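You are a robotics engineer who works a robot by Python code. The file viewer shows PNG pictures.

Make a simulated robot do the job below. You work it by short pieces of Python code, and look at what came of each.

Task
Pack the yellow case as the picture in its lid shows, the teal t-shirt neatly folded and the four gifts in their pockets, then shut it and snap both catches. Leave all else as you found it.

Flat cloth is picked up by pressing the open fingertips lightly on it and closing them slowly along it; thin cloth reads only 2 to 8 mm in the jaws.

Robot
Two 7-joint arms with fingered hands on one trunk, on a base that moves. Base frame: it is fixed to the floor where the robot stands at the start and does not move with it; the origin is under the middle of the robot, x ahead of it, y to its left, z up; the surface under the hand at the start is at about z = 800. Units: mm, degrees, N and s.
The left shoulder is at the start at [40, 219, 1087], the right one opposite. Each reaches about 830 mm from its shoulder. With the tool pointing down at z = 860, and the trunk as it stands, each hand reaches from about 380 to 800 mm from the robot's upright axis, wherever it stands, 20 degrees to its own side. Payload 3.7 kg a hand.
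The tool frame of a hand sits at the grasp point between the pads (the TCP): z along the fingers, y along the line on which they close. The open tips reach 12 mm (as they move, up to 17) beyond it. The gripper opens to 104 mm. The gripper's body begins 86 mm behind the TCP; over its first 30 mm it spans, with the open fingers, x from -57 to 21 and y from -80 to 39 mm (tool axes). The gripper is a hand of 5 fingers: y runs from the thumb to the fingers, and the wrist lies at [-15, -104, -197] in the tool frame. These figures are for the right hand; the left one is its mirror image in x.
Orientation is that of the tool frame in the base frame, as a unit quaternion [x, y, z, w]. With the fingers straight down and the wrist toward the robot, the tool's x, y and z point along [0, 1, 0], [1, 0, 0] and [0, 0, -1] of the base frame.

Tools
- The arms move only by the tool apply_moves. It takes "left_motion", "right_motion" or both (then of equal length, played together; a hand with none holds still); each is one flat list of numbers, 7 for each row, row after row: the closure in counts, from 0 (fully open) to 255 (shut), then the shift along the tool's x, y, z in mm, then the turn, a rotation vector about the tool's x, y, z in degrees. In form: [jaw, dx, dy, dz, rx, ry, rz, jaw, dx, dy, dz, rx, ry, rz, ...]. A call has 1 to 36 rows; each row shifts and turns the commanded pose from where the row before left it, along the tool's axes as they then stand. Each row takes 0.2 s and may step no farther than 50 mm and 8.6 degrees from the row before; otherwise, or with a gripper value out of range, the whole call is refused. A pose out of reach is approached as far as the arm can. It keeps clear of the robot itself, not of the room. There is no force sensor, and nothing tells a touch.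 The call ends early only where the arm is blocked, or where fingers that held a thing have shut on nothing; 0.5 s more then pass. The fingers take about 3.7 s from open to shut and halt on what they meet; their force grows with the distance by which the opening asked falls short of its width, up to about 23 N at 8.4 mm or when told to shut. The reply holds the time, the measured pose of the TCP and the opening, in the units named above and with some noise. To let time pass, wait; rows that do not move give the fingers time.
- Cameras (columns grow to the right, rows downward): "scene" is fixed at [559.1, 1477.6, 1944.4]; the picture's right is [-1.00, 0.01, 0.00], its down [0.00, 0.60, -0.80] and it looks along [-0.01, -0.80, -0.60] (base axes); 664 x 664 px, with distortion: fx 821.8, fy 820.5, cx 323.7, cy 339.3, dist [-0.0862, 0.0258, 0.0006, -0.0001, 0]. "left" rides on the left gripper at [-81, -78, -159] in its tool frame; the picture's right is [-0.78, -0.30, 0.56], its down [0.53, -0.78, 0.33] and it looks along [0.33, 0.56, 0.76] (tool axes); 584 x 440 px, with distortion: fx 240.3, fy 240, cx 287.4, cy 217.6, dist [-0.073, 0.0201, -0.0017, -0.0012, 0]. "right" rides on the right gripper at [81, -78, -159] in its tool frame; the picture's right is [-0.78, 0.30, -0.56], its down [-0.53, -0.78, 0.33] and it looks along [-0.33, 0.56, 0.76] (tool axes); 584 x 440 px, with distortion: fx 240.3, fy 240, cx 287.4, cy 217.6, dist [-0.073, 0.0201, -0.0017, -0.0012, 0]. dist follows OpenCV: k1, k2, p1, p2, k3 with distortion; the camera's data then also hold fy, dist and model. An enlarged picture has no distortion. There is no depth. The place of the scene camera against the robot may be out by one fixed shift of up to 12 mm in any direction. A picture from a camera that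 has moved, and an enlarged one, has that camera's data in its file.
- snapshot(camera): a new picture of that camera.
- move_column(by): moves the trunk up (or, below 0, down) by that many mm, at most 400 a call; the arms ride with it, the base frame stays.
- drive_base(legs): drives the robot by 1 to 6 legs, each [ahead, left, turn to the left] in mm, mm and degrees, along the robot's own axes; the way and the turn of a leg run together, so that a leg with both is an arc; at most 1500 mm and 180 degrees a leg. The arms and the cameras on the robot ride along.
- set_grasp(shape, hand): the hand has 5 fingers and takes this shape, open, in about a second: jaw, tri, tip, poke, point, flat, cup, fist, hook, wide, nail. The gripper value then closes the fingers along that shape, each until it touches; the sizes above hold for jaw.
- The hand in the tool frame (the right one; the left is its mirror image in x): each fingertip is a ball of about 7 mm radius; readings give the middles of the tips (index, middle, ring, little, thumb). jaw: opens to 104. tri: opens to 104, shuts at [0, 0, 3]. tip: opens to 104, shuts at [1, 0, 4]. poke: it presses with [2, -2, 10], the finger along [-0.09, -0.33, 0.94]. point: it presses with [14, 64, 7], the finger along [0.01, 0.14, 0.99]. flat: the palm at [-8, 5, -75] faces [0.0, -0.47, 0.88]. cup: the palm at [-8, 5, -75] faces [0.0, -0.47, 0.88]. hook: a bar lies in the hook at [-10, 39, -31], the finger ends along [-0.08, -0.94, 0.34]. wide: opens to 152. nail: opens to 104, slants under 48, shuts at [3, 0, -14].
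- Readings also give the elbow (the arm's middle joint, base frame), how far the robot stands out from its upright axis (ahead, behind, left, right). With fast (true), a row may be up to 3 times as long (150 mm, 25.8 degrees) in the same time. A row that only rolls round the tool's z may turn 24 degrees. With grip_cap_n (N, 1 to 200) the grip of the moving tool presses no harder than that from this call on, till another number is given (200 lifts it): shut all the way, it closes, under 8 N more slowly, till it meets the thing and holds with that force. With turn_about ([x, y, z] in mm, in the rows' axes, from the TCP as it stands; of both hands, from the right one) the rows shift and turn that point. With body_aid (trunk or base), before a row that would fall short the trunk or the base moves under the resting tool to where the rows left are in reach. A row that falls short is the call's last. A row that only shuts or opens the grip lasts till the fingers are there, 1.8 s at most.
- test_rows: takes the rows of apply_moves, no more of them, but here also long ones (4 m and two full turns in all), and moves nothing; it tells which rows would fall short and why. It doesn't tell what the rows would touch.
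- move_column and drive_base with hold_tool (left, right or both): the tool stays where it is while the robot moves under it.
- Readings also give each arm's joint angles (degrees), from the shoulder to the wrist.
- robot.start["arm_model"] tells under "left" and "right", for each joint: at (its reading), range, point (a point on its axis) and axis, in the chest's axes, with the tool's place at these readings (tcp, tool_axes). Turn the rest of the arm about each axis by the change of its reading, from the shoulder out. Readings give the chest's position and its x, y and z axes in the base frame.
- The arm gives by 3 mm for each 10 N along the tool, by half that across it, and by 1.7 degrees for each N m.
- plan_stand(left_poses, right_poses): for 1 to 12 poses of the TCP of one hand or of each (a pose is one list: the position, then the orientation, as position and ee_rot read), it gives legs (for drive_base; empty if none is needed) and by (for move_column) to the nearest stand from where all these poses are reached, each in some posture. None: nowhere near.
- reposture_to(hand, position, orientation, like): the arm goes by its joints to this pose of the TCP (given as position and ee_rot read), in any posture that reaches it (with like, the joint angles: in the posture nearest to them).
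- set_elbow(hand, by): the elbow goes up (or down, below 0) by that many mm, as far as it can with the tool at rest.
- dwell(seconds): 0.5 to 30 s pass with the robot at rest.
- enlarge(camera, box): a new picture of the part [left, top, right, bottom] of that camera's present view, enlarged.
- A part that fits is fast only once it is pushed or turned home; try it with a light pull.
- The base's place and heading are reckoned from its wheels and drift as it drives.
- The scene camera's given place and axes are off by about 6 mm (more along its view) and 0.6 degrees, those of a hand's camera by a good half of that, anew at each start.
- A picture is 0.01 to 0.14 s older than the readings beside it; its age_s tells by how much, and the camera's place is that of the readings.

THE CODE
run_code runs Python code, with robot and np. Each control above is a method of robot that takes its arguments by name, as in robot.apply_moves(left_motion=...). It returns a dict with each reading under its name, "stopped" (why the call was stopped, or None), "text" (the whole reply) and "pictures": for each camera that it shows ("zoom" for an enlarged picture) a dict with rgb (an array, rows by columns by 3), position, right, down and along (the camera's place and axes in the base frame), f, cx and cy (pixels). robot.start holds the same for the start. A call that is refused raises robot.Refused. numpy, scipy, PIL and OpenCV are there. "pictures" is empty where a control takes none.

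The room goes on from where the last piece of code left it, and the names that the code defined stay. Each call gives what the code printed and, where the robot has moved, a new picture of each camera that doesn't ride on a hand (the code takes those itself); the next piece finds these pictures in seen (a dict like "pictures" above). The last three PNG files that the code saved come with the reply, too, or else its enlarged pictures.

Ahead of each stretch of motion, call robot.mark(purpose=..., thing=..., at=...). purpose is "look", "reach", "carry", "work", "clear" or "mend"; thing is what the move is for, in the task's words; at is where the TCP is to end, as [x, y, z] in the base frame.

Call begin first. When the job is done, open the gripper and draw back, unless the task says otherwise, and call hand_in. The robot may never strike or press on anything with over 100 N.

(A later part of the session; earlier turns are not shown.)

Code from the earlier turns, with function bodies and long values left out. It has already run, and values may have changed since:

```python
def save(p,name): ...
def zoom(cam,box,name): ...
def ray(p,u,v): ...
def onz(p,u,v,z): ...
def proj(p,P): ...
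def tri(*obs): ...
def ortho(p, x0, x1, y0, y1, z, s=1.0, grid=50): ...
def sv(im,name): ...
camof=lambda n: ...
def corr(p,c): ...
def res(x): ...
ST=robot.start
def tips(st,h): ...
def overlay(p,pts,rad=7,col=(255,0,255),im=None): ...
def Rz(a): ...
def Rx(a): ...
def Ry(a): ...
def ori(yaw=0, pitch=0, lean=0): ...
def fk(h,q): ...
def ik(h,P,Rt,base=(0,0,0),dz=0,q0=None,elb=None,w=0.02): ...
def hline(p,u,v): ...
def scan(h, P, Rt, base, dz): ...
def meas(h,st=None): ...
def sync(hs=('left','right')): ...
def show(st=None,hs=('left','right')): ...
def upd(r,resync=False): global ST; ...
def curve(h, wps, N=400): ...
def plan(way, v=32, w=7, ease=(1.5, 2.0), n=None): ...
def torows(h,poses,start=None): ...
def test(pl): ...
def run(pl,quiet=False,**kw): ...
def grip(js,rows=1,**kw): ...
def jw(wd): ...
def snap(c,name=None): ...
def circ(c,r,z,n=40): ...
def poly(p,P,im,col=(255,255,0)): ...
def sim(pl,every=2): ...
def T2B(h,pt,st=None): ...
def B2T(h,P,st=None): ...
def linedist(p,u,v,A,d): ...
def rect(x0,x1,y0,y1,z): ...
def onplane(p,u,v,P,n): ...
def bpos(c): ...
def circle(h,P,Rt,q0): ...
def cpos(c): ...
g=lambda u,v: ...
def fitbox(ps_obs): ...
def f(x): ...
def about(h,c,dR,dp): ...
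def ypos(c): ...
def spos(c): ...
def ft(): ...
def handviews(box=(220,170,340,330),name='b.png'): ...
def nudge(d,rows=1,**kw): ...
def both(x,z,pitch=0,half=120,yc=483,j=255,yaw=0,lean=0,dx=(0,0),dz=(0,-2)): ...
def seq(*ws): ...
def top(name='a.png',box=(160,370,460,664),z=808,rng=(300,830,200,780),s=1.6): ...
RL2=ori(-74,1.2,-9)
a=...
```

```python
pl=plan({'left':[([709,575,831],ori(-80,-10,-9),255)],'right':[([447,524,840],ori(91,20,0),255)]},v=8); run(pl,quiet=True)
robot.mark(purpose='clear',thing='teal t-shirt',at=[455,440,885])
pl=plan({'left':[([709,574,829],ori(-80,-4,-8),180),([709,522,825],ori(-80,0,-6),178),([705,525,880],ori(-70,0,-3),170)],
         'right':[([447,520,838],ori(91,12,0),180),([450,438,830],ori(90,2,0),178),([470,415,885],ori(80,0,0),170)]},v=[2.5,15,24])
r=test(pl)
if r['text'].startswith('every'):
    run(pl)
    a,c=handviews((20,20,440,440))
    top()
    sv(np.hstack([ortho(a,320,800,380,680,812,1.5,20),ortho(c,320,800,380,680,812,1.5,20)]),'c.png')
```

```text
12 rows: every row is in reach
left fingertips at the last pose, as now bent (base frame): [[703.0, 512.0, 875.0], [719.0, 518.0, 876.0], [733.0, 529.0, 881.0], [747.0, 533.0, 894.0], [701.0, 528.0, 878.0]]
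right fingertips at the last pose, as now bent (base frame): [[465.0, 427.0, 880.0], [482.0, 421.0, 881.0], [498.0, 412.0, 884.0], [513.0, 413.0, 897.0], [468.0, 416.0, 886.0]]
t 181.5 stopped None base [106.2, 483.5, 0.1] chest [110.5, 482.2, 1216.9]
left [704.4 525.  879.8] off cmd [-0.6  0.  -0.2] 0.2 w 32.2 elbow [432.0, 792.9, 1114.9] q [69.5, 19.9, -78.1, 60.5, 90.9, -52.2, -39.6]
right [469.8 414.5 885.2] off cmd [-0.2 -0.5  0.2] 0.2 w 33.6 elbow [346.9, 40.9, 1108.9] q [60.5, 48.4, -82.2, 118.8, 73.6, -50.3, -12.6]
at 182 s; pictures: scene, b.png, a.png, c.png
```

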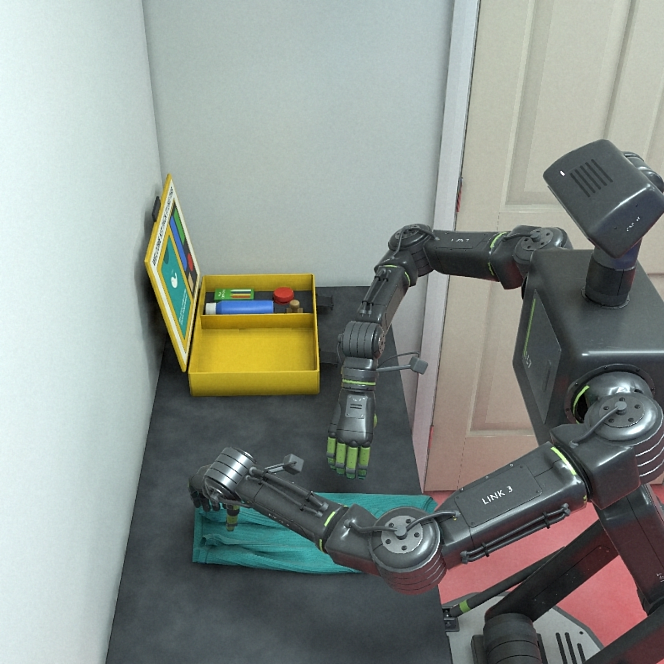

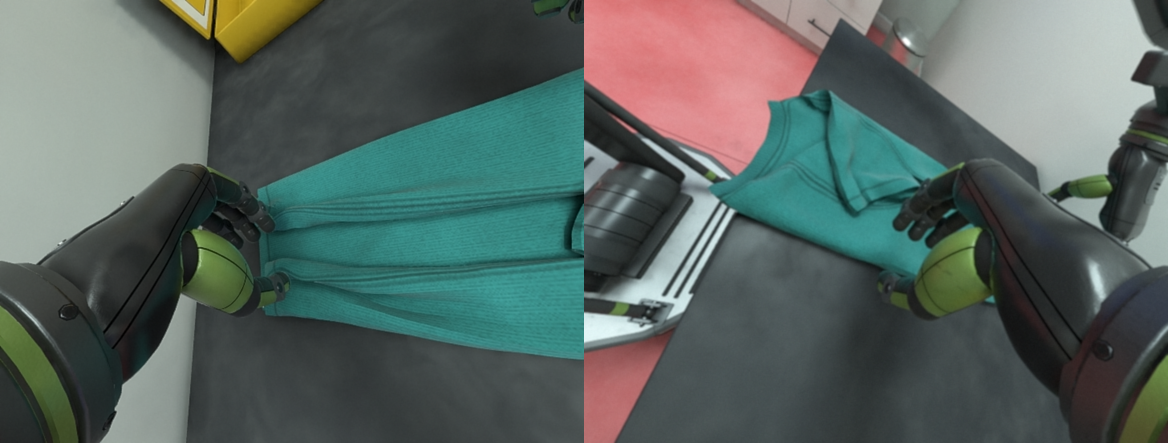

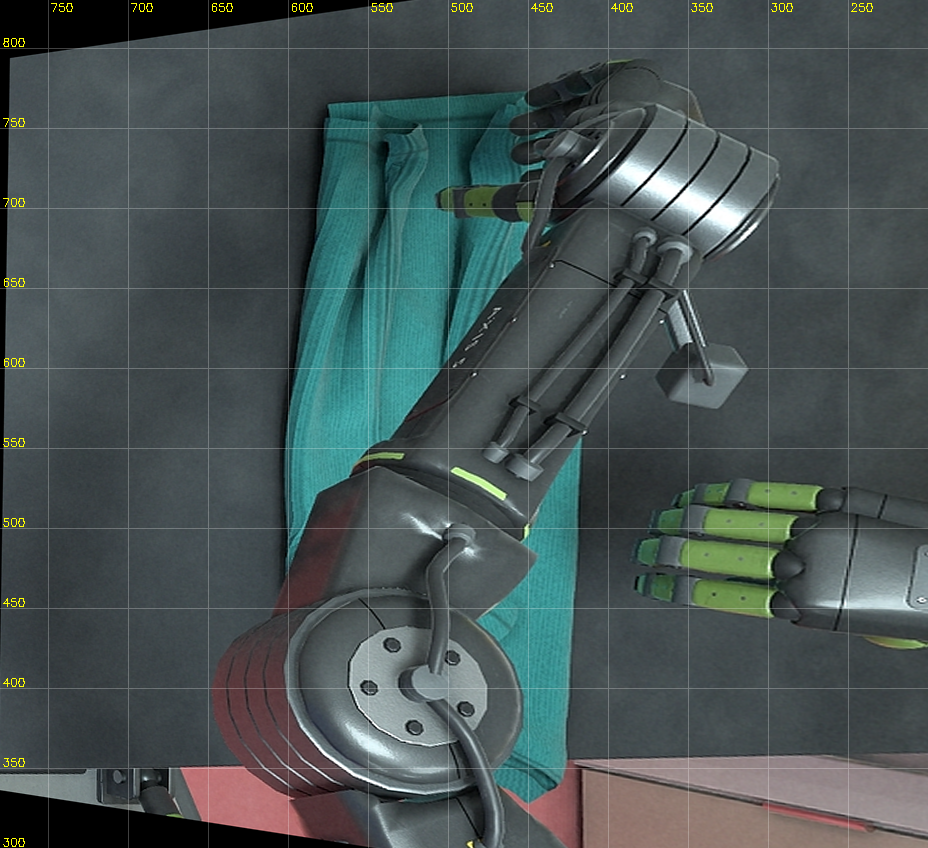

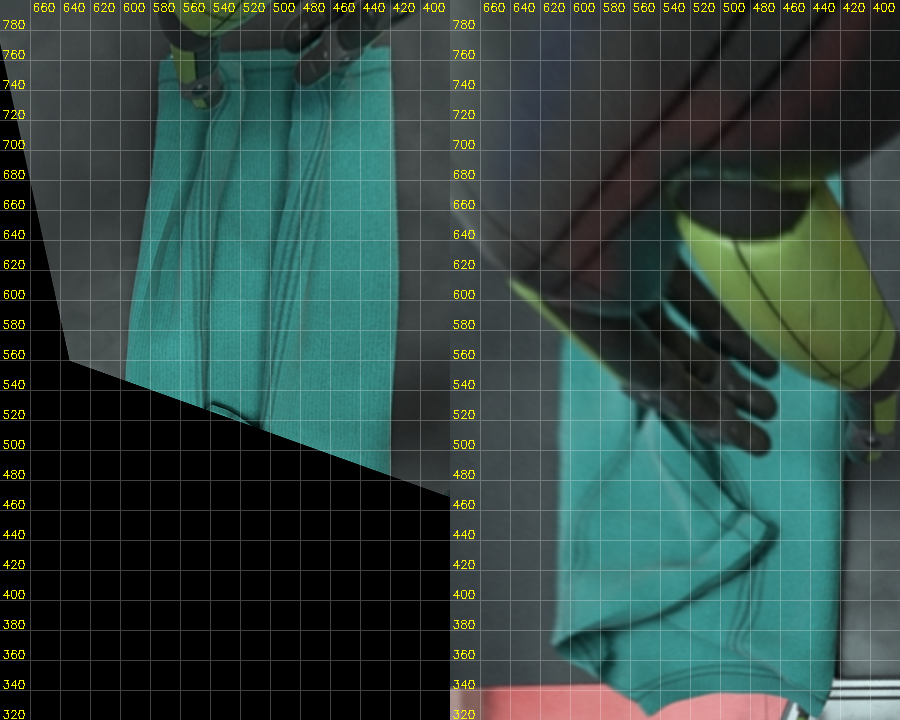

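```python
def hp(xr,yr,xl,yl,z,yaw=25,pitch=3,lean=8,j=255,dzl=-1):
    return {'right':([xr,yr,z],ori(yaw,pitch,-lean),j),'left':([xl,yl,z+dzl],ori(-yaw,pitch,lean),j)}
robot.mark(purpose='reach',thing='teal t-shirt',at=[738,447,818])
pl=plan({'right':[([600,400,890],ori(50,2,-3),150),([730,435,868],ori(28,3,-8),133),([738,445,855],ori(25,3,-8),133)],
         'left':[([720,555,880],ori(-48,2,2),150),([734,552,866],ori(-28,3,8),133),([735,548,854],ori(-25,3,8),133)]},v=34)
r=test(pl)
if r['text'].startswith('every'):
    run(pl)
    a,c=handviews((120,100,400,400))
    sv(np.hstack([ortho(a,640,800,400,620,814,2.6,20),ortho(c,640,800,400,620,814,2.6,20)]),'c.png')
    top()
    print(tips(ST,'left'));print(tips(ST,'right'))
```

```text
11 rows: every row is in reach
left fingertips at the last pose, as now bent (base frame): [[754.0, 532.0, 852.0], [761.0, 547.0, 849.0], [768.0, 563.0, 851.0], [777.0, 577.0, 861.0], [712.0, 558.0, 849.0]]
right fingertips at the last pose, as now bent (base frame): [[757.0, 460.0, 853.0], [764.0, 445.0, 850.0], [773.0, 430.0, 851.0], [780.0, 415.0, 862.0], [716.0, 435.0, 850.0]]
t 184.4 stopped None base [106.2, 483.5, 0.1] chest [111.4, 482.7, 1216.5]
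right [738.1 444.9 854.5] off cmd [ 0.1 -0.1 -0.5] 0.3 w 48.4 elbow [421.9, 175.0, 1081.9] q [62.7, 20.0, -73.9, 64.4, 57.2, -43.8, 23.2]
left [734.8 548.5 853.2] off cmd [-0.2  0.5 -0.8] 0.3 w 48.4 elbow [420.1, 814.0, 1102.0] q [66.8, 23.8, -82.4, 66.1, 63.8, -39.4, 23.8]
[[761.1 529.6 851.3]
 [768.9 544.4 848.6]
 [775.5 560.3 850.6]
 [783.8 573.5 861.4]
 [704.7 561.8 848.5]]
[[763.4 464.3 853.2]
 [771.5 449.2 851.1]
 [778.5 433.6 851.4]
 [787.  420.  862.9]
 [708.9 432.  849.7]]
at 184 s; pictures: scene, b.png, c.png, a.png
```

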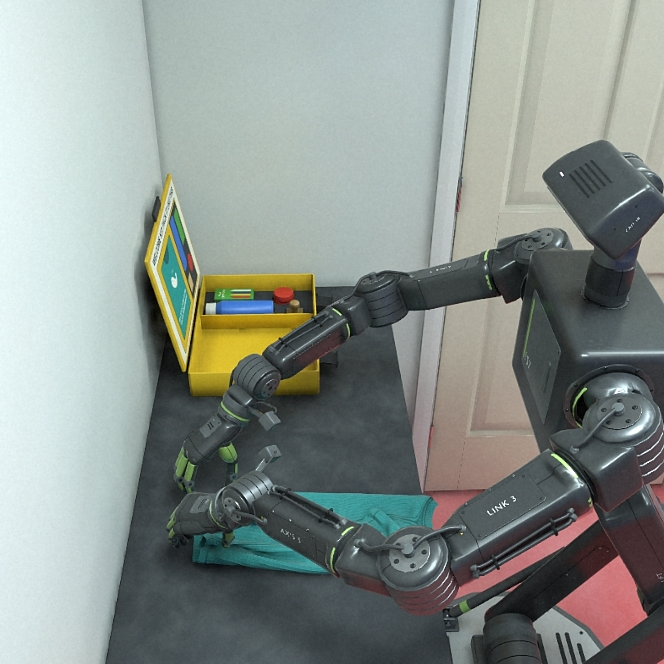

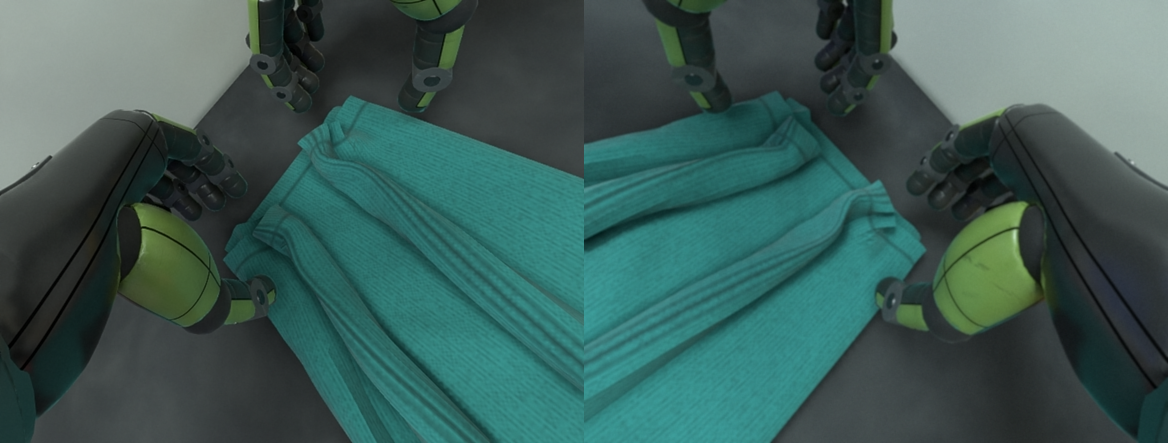

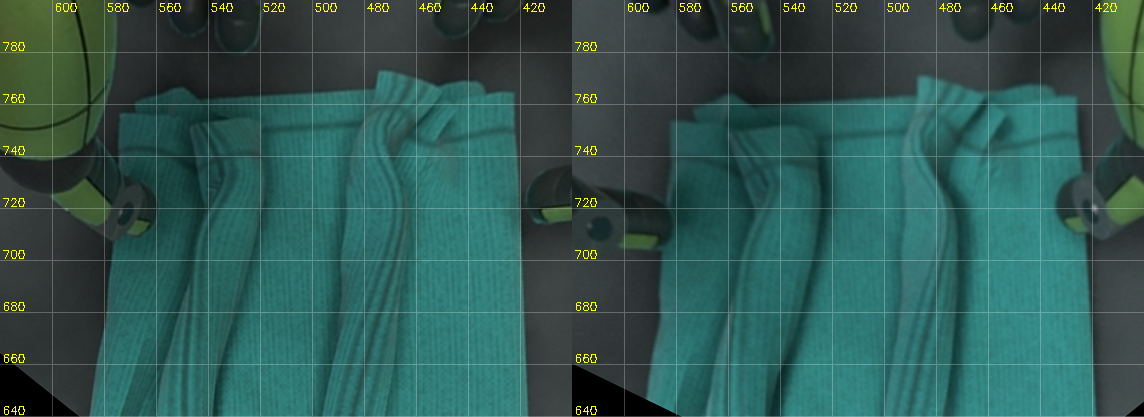

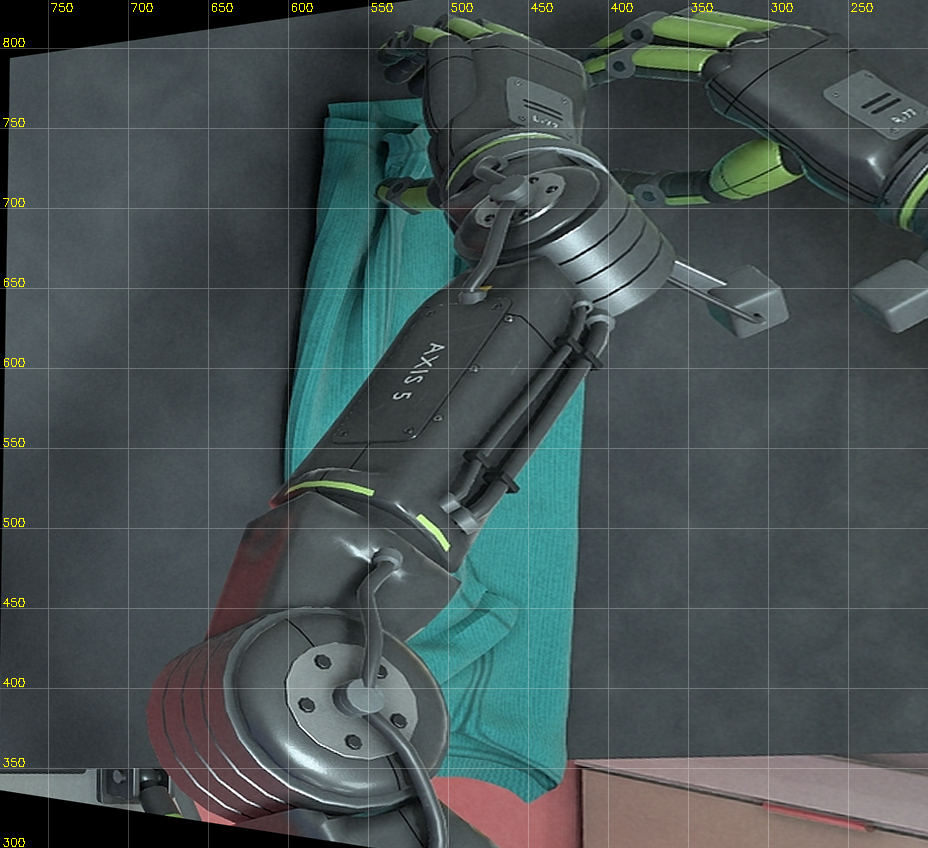

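```python
run(plan(seq(hp(729,447,724,546,816.8,j=133,dzl=-0.5)),v=11,ease=(1,2.5)))
print(tips(ST,'left'));print(tips(ST,'right'))
a,c=handviews()
```

```text
t 186.1 stopped None base [106.2, 483.5, 0.1] chest [109.9, 483.0, 1216.2]
right [729.9 447.1 819. ] off cmd [0.9 0.1 2.2] 0.2 w 48.7 elbow [416.9, 181.0, 1069.0] q [60.1, 18.9, -76.0, 61.7, 56.1, -39.5, 23.4]
left [724.2 545.9 819.1] off cmd [ 0.2 -0.1  2.8] 0.2 w 48.7 elbow [416.1, 809.1, 1087.9] q [64.3, 23.0, -84.7, 64.4, 62.0, -35.4, 24.9]
[[750.5 527.1 817.3]
 [758.3 541.8 814.6]
 [764.9 557.7 816.6]
 [773.2 570.9 827.4]
 [694.1 559.1 814.3]]
[[756.  467.3 817.6]
 [763.3 451.3 815.5]
 [770.2 435.7 815.8]
 [778.8 422.1 827.3]
 [700.7 434.3 814.3]]
at 186 s; pictures: scene, b.png
```

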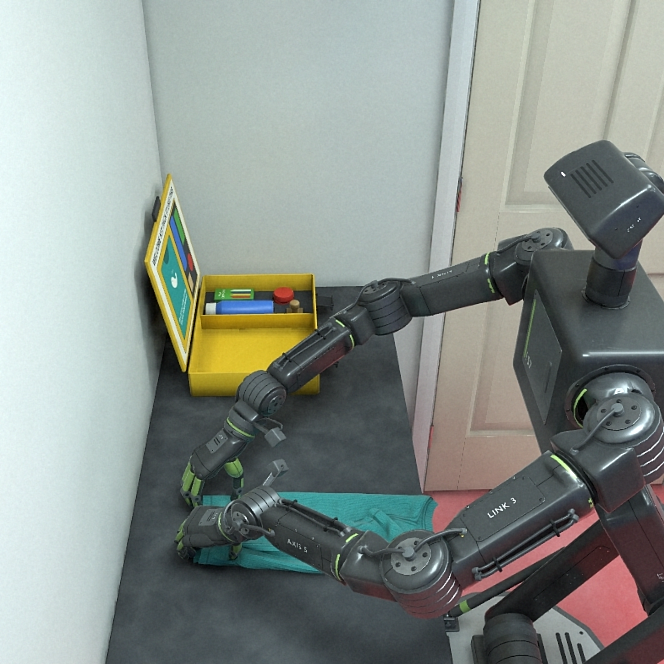

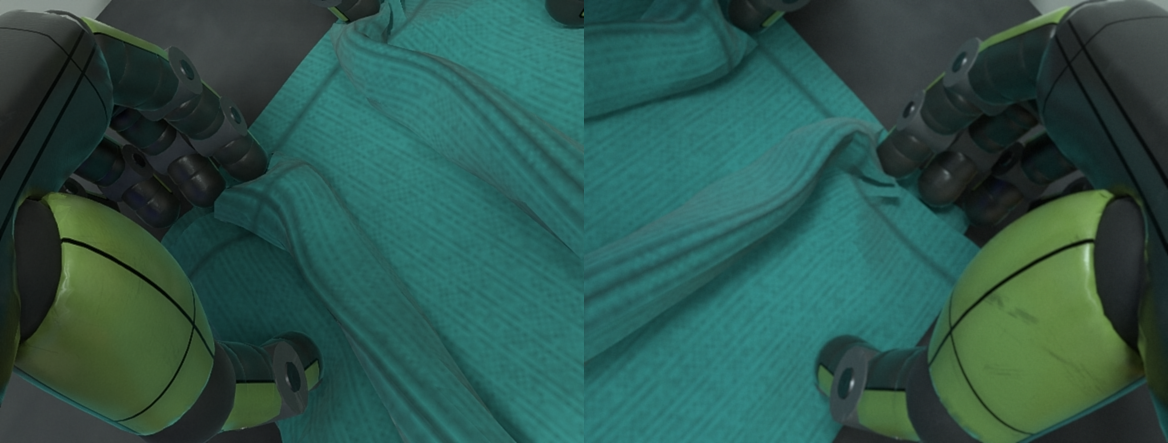

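```python
run(plan(seq(hp(729,447,724,546,815.6,j=133,pitch=0,lean=7,yaw=26,dzl=-0.5)),ease=(0,0),n=1),quiet=True)
robot.mark(purpose='work',thing='teal t-shirt',at=[385,463,848])
grip({'right':255,'left':255},rows=6); ft()
if min(ST['left_width'],ST['right_width'])>9:
    run(plan(seq(hp(726,447,721,546,845,pitch=0),hp(706,448,701,548,885,pitch=0)),v=[12,18]))
    a,c=handviews((60,60,400,420))
    p=zoom('scene',[170,440,330,600],'zs34')
```

```text
t 188.8 stopped None base [106.2, 483.5, 0.1] chest [110.3, 482.9, 1216.1]
right [729.6 448.5 817.6] off cmd [0.6 1.5 2. ] 0.4 w 12.8 elbow [422.0, 190.9, 1073.0] q [61.4, 17.1, -76.5, 59.1, 58.8, -42.0, 20.4]
left [724.  544.6 818.1] off cmd [ 0.  -1.4  3. ] 0.4 w 11.3 elbow [421.1, 800.1, 1092.1] q [65.3, 21.3, -85.1, 62.0, 65.1, -38.0, 21.5]
left [[-4.4, 13.0, 3.8], [11.6, 13.2, 3.1], [28.0, 8.6, -0.4], [42.7, 11.4, -12.8], [-1.6, -3.2, -1.4]]
right [[6.1, 14.5, 4.1], [-11.0, 12.9, 2.6], [-27.7, 9.9, 1.0], [-42.5, 11.4, -13.0], [3.3, -2.1, -1.1]]
t 191.1 stopped None base [106.2, 483.5, 0.1] chest [111.2, 483.1, 1217.2]
right [705.8 447.7 884. ] off cmd [-0.2 -0.3 -1. ] 0.2 w 5.5 elbow [422.0, 154.0, 1097.8] q [65.4, 23.9, -75.9, 75.6, 56.2, -51.4, 31.3]
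left [700.4 548.8 883. ] off cmd [-0.6  0.8 -1. ] 0.2 w 4.6 elbow [414.9, 838.0, 1118.1] q [69.3, 28.6, -82.9, 78.1, 61.3, -46.8, 32.0]
at 192 s; pictures: scene, b.png, zs34.png
```

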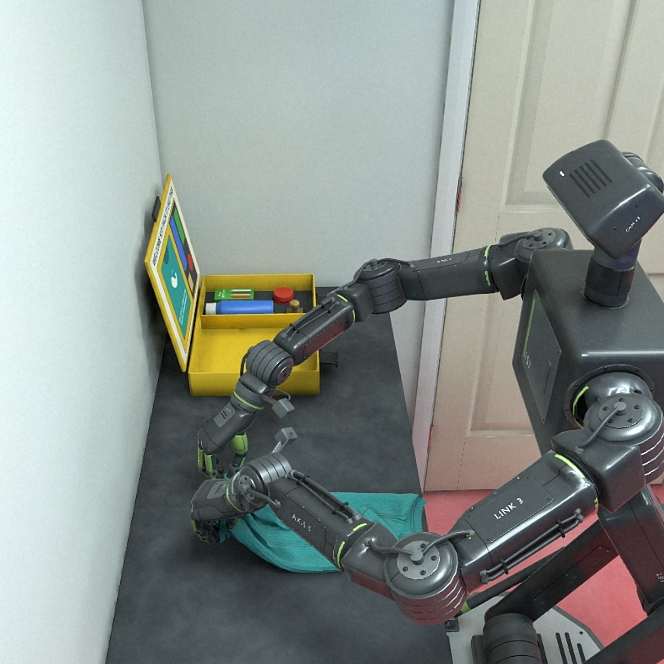

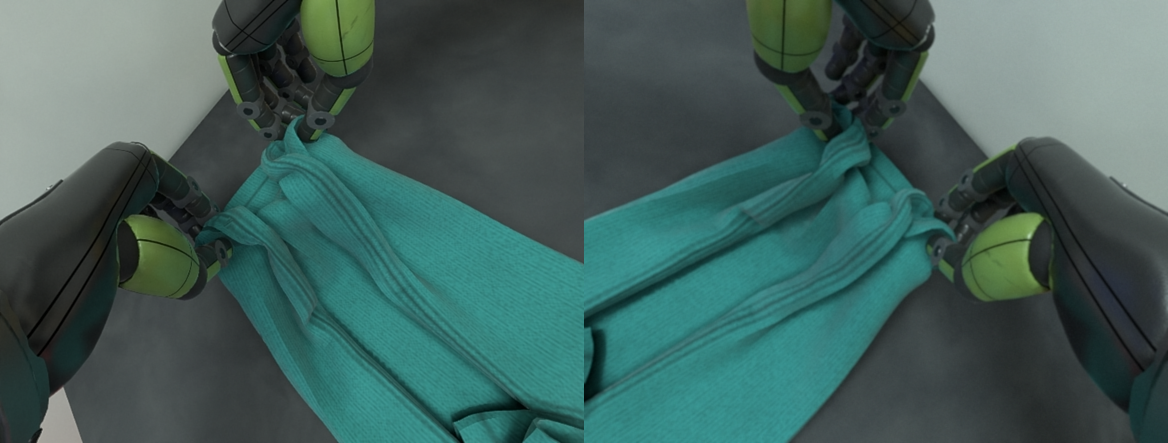

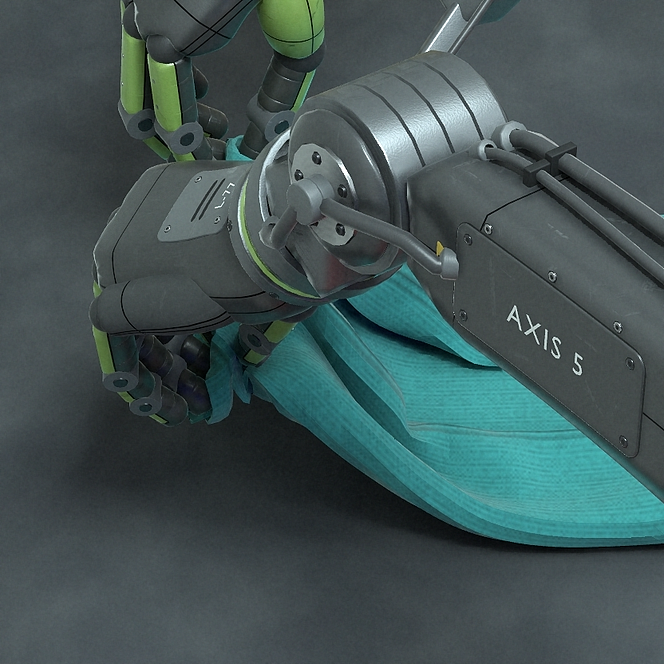

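```python
p=top(); 
for pe,ye in [(25,32),(10,35),(0,35)]:
    pl=plan(seq(hp(650,447,646,553,945,pitch=3),hp(565,451,561,558,968,pitch=6,yaw=27),hp(475,456,471,562,935,pitch=pe*.5,yaw=(27+ye)/2),hp(428,459,424,564,885,pitch=pe*.8,yaw=ye),hp(412,460,408,565,858,pitch=pe,yaw=ye)),v=[22,24,24,20,14])
    r=test(pl)
    if r['text'].startswith('every'): print(pe,ye); break
```

```text
19 rows: every row is in reach
left fingertips at the last pose, as now bent (base frame): [[416.0, 554.0, 857.0], [424.0, 568.0, 856.0], [427.0, 585.0, 854.0], [433.0, 601.0, 864.0], [403.0, 565.0, 854.0]]
right fingertips at the last pose, as now bent (base frame): [[419.0, 474.0, 860.0], [427.0, 456.0, 857.0], [432.0, 439.0, 856.0], [439.0, 424.0, 866.0], [407.0, 461.0, 857.0]]
25 32
at 192 s; pictures: scene, a.png
```

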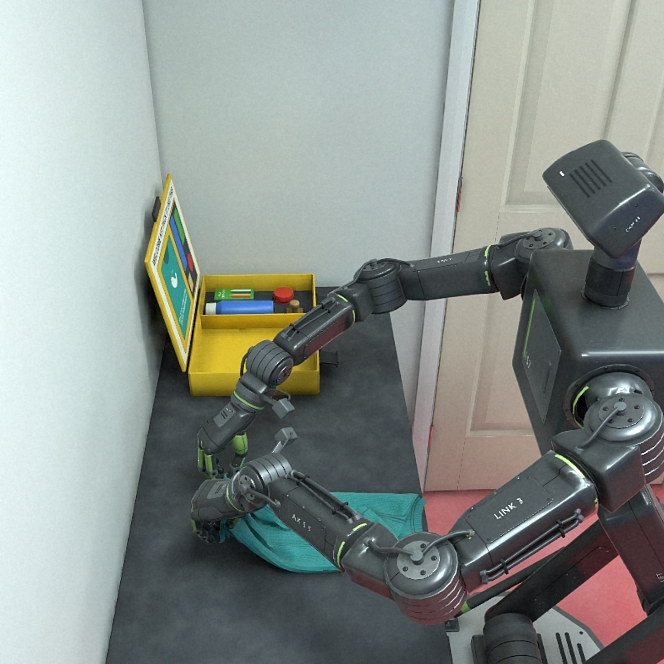

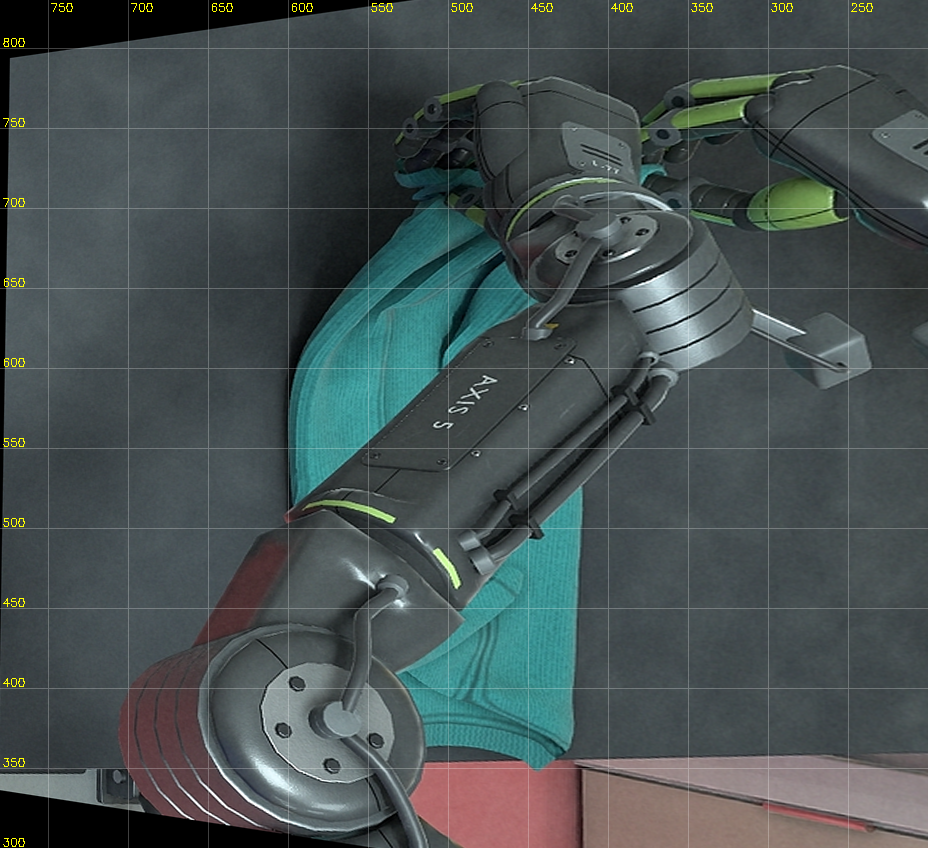

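```python
pl=plan(seq(hp(650,446,646,552,945,pitch=3),hp(568,449,564,556,966,pitch=6,yaw=27),hp(480,453,476,559,933,pitch=12,yaw=29),hp(434,456,430,561,885,pitch=20,yaw=32),hp(418,456,414,562,858,pitch=25,yaw=32)),v=[22,24,24,20,14])
run(pl); ft()
p=top(box=(250,440,460,650),rng=(300,650,380,660),s=2.5,z=812)
save(p,'c.png')
a,c=handviews((60,60,400,420))
```

```text
t 197.3 stopped None base [106.2, 483.5, 0.1] chest [107.7, 483.0, 1216.2]
right [418.1 454.9 858.1] off cmd [ 0.1 -1.1  0.1] 0.4 w 5.2 elbow [248.1, 35.9, 1019.0] q [25.7, 49.6, -83.0, 134.1, -24.1, -48.7, 75.6]
left [412.9 561.8 855.9] off cmd [-1.1 -0.2 -1.1] 0.4 w 4.3 elbow [226.1, 968.0, 1063.0] q [27.6, 60.4, -85.7, 135.7, -28.9, -41.7, 83.7]
left [[-3.9, 13.1, 4.7], [11.9, 10.1, 3.6], [28.3, 3.7, 1.4], [43.0, 6.6, -11.8], [-2.4, -3.4, -0.2]]
right [[5.3, 14.6, 5.4], [-11.8, 10.1, 3.7], [-28.5, 5.0, -0.3], [-43.5, 7.0, -11.9], [3.3, -2.1, 0.2]]
at 198 s; pictures: scene, a.png, c.png, b.png
```

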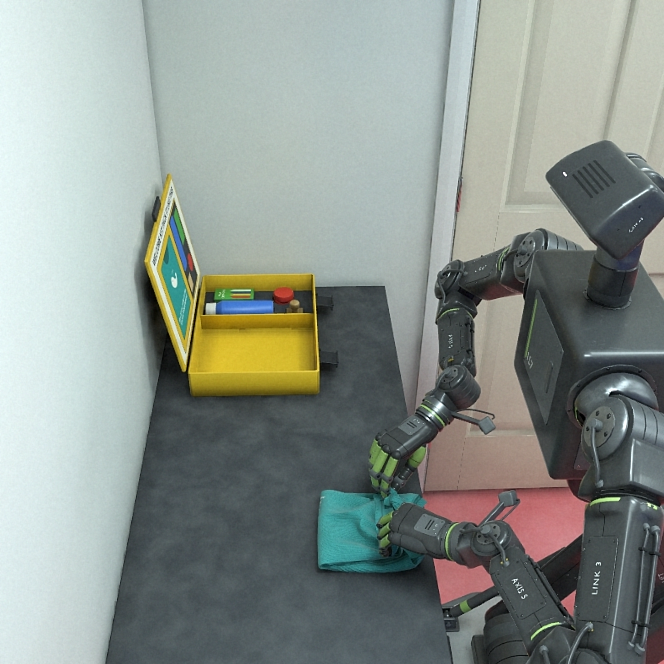

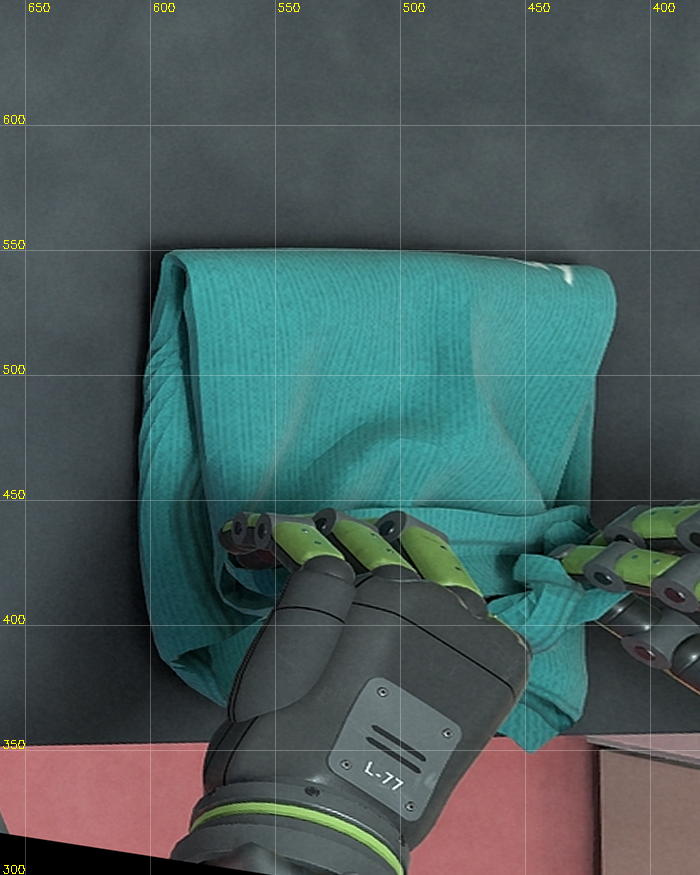

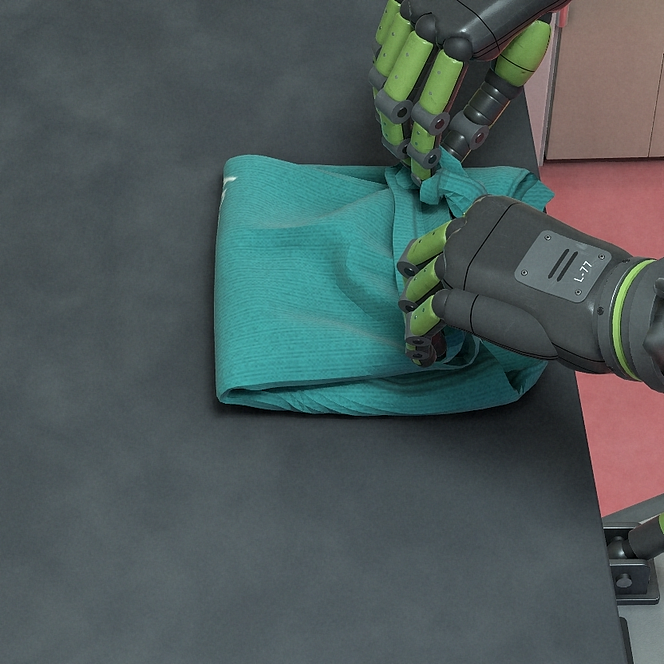

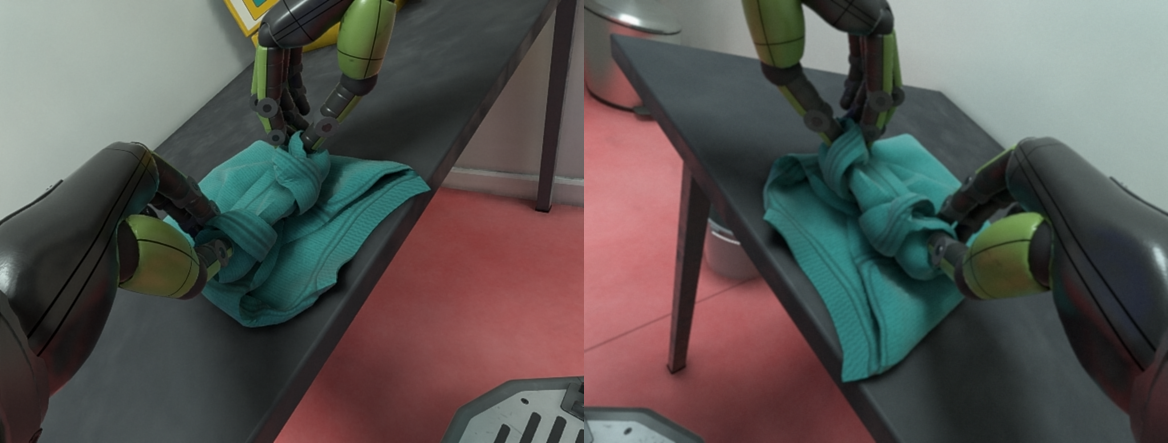

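```python
robot.mark(purpose='mend',thing='teal t-shirt',at=[446,456,852])
pl=plan(seq(hp(492,454,488,560,912,pitch=14,yaw=29),hp(578,452,572,558,938,pitch=5,yaw=27),hp(505,454,496,561,897,pitch=14,yaw=29),hp(452,455,442,563,852,pitch=25,yaw=32)),v=[26,24,22,16])
r=test(pl)
if r['text'].startswith('every'):
    run(pl); ft()
    p=top(box=(250,440,460,650),rng=(300,650,380,660),s=2.5,z=812)
    a,c=handviews((60,60,400,420))
```

```text
18 rows: every row is in reach
left fingertips at the last pose, as now bent (base frame): [[450.0, 552.0, 852.0], [458.0, 566.0, 850.0], [461.0, 583.0, 847.0], [467.0, 599.0, 858.0], [438.0, 563.0, 849.0]]
right fingertips at the last pose, as now bent (base frame): [[462.0, 467.0, 854.0], [467.0, 451.0, 851.0], [471.0, 433.0, 850.0], [478.0, 418.0, 859.0], [449.0, 456.0, 851.0]]
t 202.2 stopped None base [106.2, 483.5, 0.1] chest [108.1, 483.0, 1216.6]
right [452.3 454.  851.1] off cmd [ 0.3 -1.  -0.9] 0.2 w 4.3 elbow [262.1, 40.9, 1021.0] q [28.9, 48.3, -80.8, 129.2, -18.6, -45.3, 74.2]
left [441.8 562.6 849.9] off cmd [-0.2 -0.4 -1.1] 0.2 w 1.4 elbow [234.8, 964.0, 1059.9] q [29.2, 58.8, -82.8, 131.1, -24.6, -37.5, 82.2]
left [[-1.8, 11.7, 4.9], [11.4, 8.3, 4.5], [28.2, 1.9, 0.5], [41.8, 4.2, -12.7], [-0.7, -2.7, 0.6]]
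right [[7.3, 14.9, 4.9], [-10.5, 9.0, 3.6], [-28.6, 4.0, 0.5], [-43.0, 5.8, -12.4], [3.6, -1.5, 0.0]]
at 203 s; pictures: scene, a.png, b.png
```

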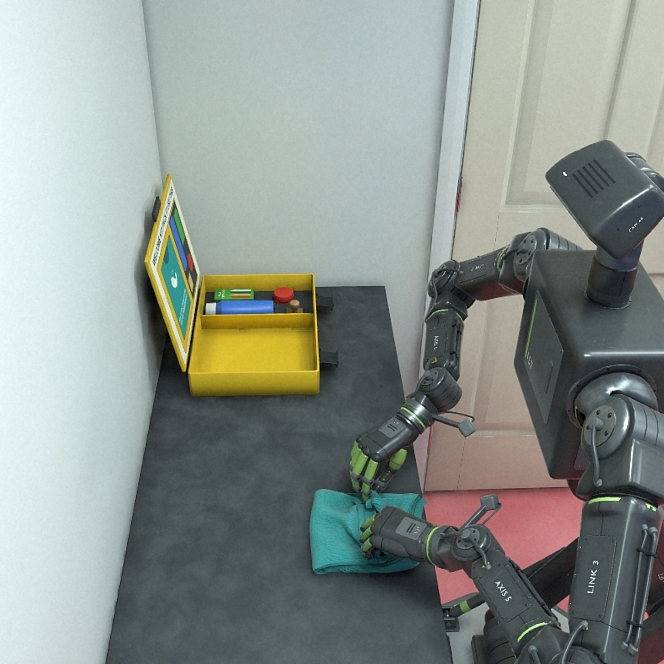

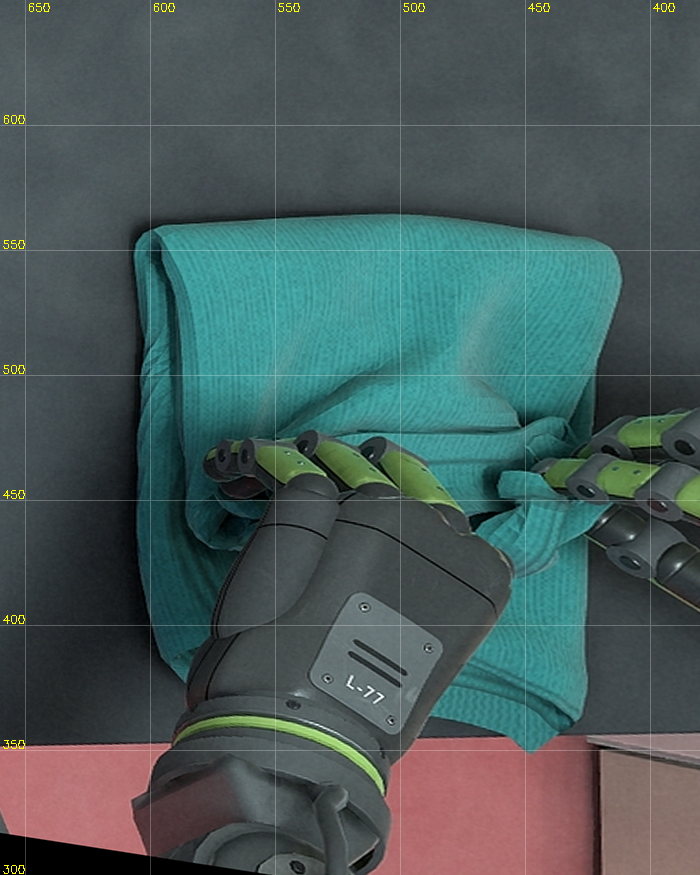

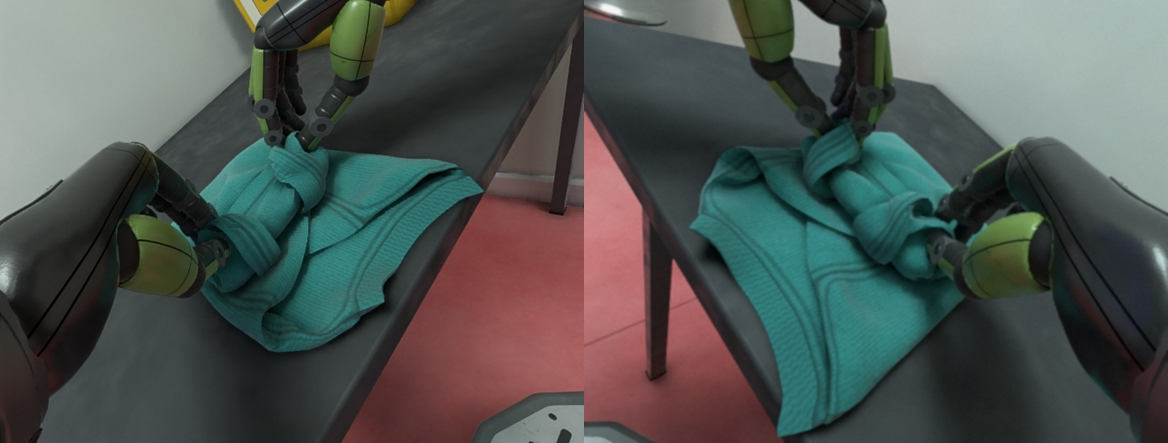

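```python
robot.mark(purpose='work',thing='teal t-shirt',at=[385,452,841])
pl=plan(seq(hp(452,454,443,563,850,pitch=14,yaw=28,j=165),hp(425,452,419,565,845,pitch=2,yaw=25,j=165),hp(385,450,381,566,841,pitch=-2,yaw=25,j=170)),v=[1.2,12,14],w=3.5)
r=test(pl)
if r['text'].startswith('every'):
    run(pl)
    p=top(box=(250,440,460,650),rng=(300,650,380,660),s=2.5,z=812)
    a,c=handviews((60,60,400,420))
```

```text
12 rows: every row is in reach
left fingertips at the last pose, as now bent (base frame): [[390.0, 558.0, 834.0], [392.0, 572.0, 833.0], [394.0, 590.0, 835.0], [402.0, 603.0, 845.0], [377.0, 567.0, 839.0]]
right fingertips at the last pose, as now bent (base frame): [[395.0, 462.0, 836.0], [397.0, 443.0, 835.0], [400.0, 426.0, 836.0], [409.0, 412.0, 846.0], [381.0, 452.0, 841.0]]
t 206.0 stopped None base [106.2, 483.5, 0.1] chest [108.5, 483.0, 1216.1]
right [385.5 449.4 840.2] off cmd [ 0.5 -0.6 -0.8] 0.3 w 35.1 elbow [305.0, 76.0, 1014.1] q [37.1, 40.0, -84.1, 136.2, 11.8, -76.5, 70.2]
left [380.7 565.3 839.5] off cmd [-0.3 -0.7 -0.5] 0.3 w 35.4 elbow [287.1, 937.0, 1056.2] q [41.5, 51.2, -89.3, 139.6, 12.2, -68.2, 72.4]
at 207 s; pictures: scene, a.png, b.png
```

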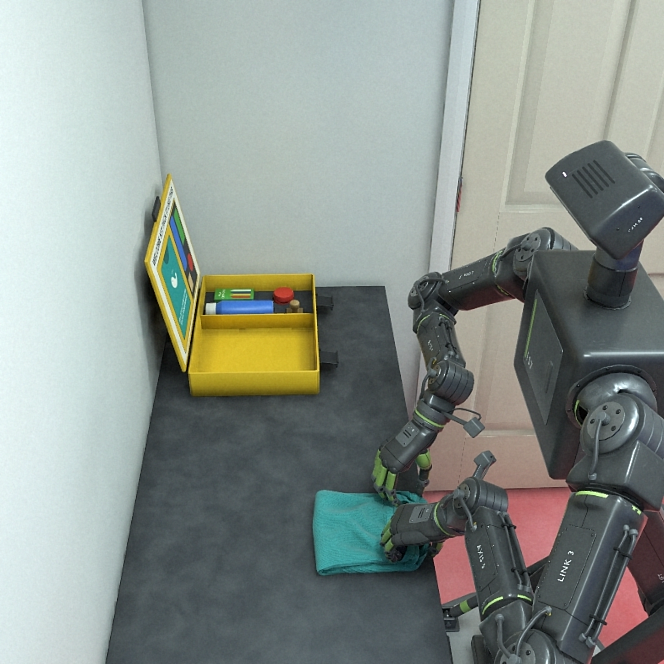

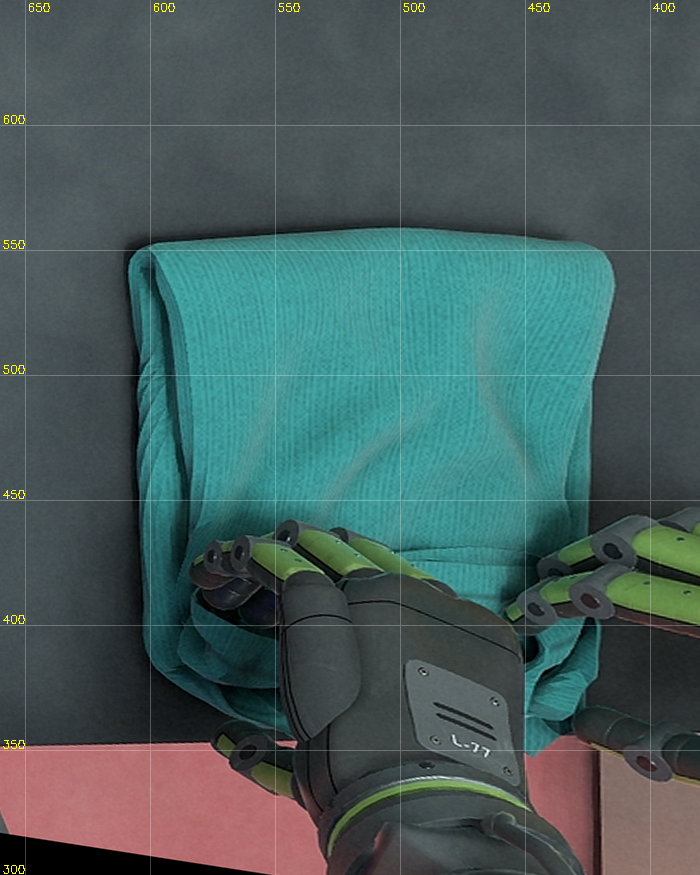

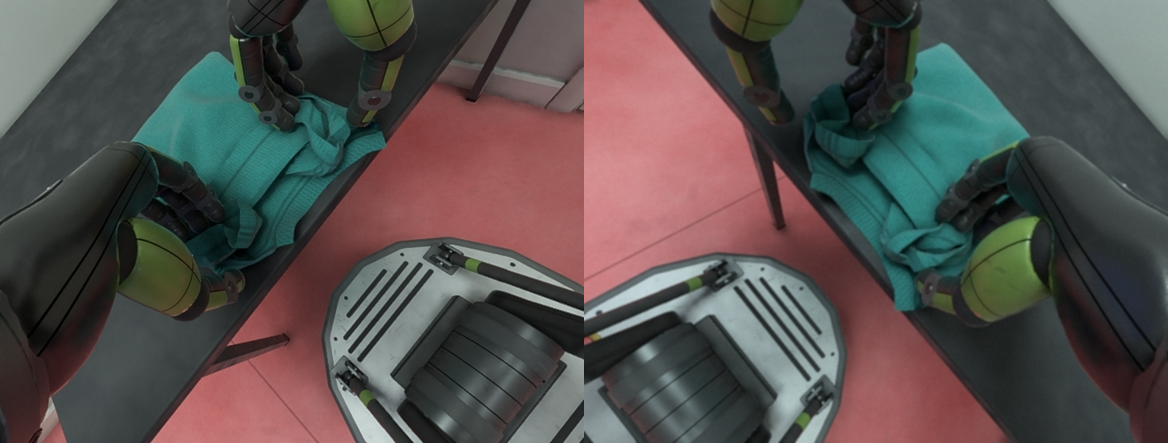

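```python
pl=plan(seq(hp(360,451,356,565,835,pitch=4,yaw=26,j=170),hp(328,452,324,564,829,pitch=14,yaw=28,j=170)),v=12,w=4)
r=test(pl)
if r['text'].startswith('every'):
    run(pl)
    p=top(box=(250,440,460,650),rng=(300,650,380,660),s=2.5,z=812)
    a,c=handviews((140,100,400,340))
```

```text
7 rows: every row is in reach
left fingertips at the last pose, as now bent (base frame): [[341.0, 546.0, 830.0], [350.0, 561.0, 828.0], [358.0, 576.0, 829.0], [365.0, 590.0, 840.0], [301.0, 575.0, 818.0]]
right fingertips at the last pose, as now bent (base frame): [[346.0, 468.0, 831.0], [354.0, 454.0, 829.0], [363.0, 439.0, 831.0], [371.0, 424.0, 841.0], [307.0, 440.0, 820.0]]
t 211.8 stopped None base [106.2, 483.5, 0.1] chest [107.2, 482.9, 1216.1]
right [328.5 450.7 828.5] off cmd [ 0.5 -1.3 -0.5] 0.2 w 34.8 elbow [235.9, 50.9, 998.0] q [22.0, 45.8, -94.9, 139.7, -27.7, -67.6, 77.0]
left [322.7 563.3 827.4] off cmd [-1.3 -0.7 -0.6] 0.3 w 35.4 elbow [214.8, 958.9, 1042.9] q [22.8, 57.4, -97.2, 141.9, -31.8, -59.2, 82.5]
at 212 s; pictures: scene, a.png, b.png
```

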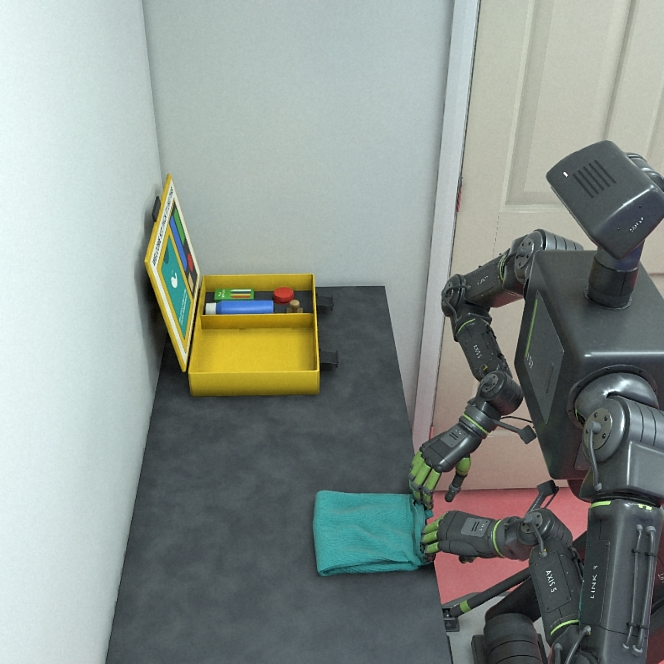

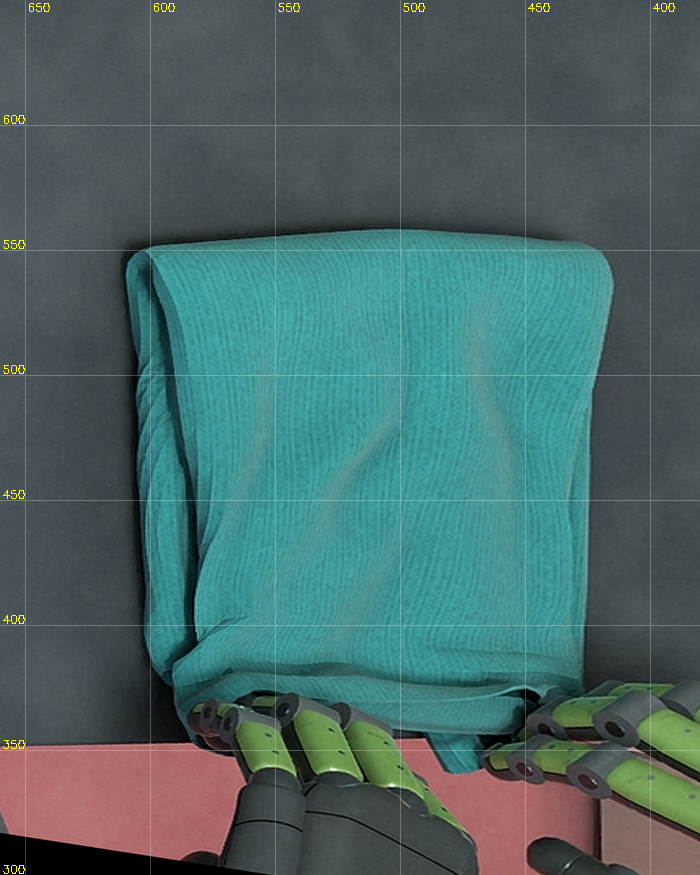

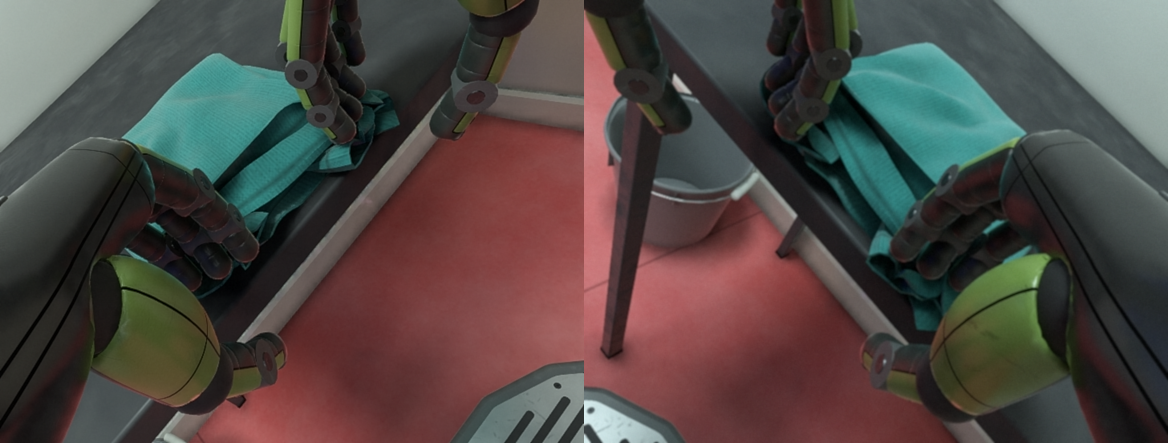

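```python
robot.mark(purpose='work',thing='teal t-shirt',at=[385,455,824])
pl=plan(seq(hp(322,452,318,564,852,pitch=22,yaw=30,j=170),hp(385,454,382,563,860,pitch=14,yaw=29,lean=6,j=170),hp(428,455,426,562,848,pitch=2,yaw=29,lean=4,j=170),hp(428,455,426,562,824,pitch=1,yaw=29,lean=4,j=170,dzl=0)),v=[14,22,22,9],ease=(1.5,2.5))
r=test(pl)
if r['text'].startswith('every'):
    run(pl); print(tips(ST,'left'));print(tips(ST,'right'))
    a,c=handviews((100,100,400,420))
```

```text
12 rows: left hand would fall short: row 4 (row 4: joint 4 at its end (1 is at the shoulder); short by 19.0 mm and 3.0 degrees; another posture of the arm reaches the last pose; with body_aid the robot looks for a place from which the rows are in reach)
left fingertips at the last pose, as now bent (base frame): [[443.0, 544.0, 820.0], [452.0, 559.0, 819.0], [461.0, 574.0, 822.0], [469.0, 586.0, 833.0], [402.0, 574.0, 820.0]]
right fingertips at the last pose, as now bent (base frame): [[446.0, 471.0, 820.0], [454.0, 457.0, 819.0], [463.0, 443.0, 822.0], [473.0, 429.0, 833.0], [406.0, 442.0, 820.0]]
at 212 s; pictures: scene
```

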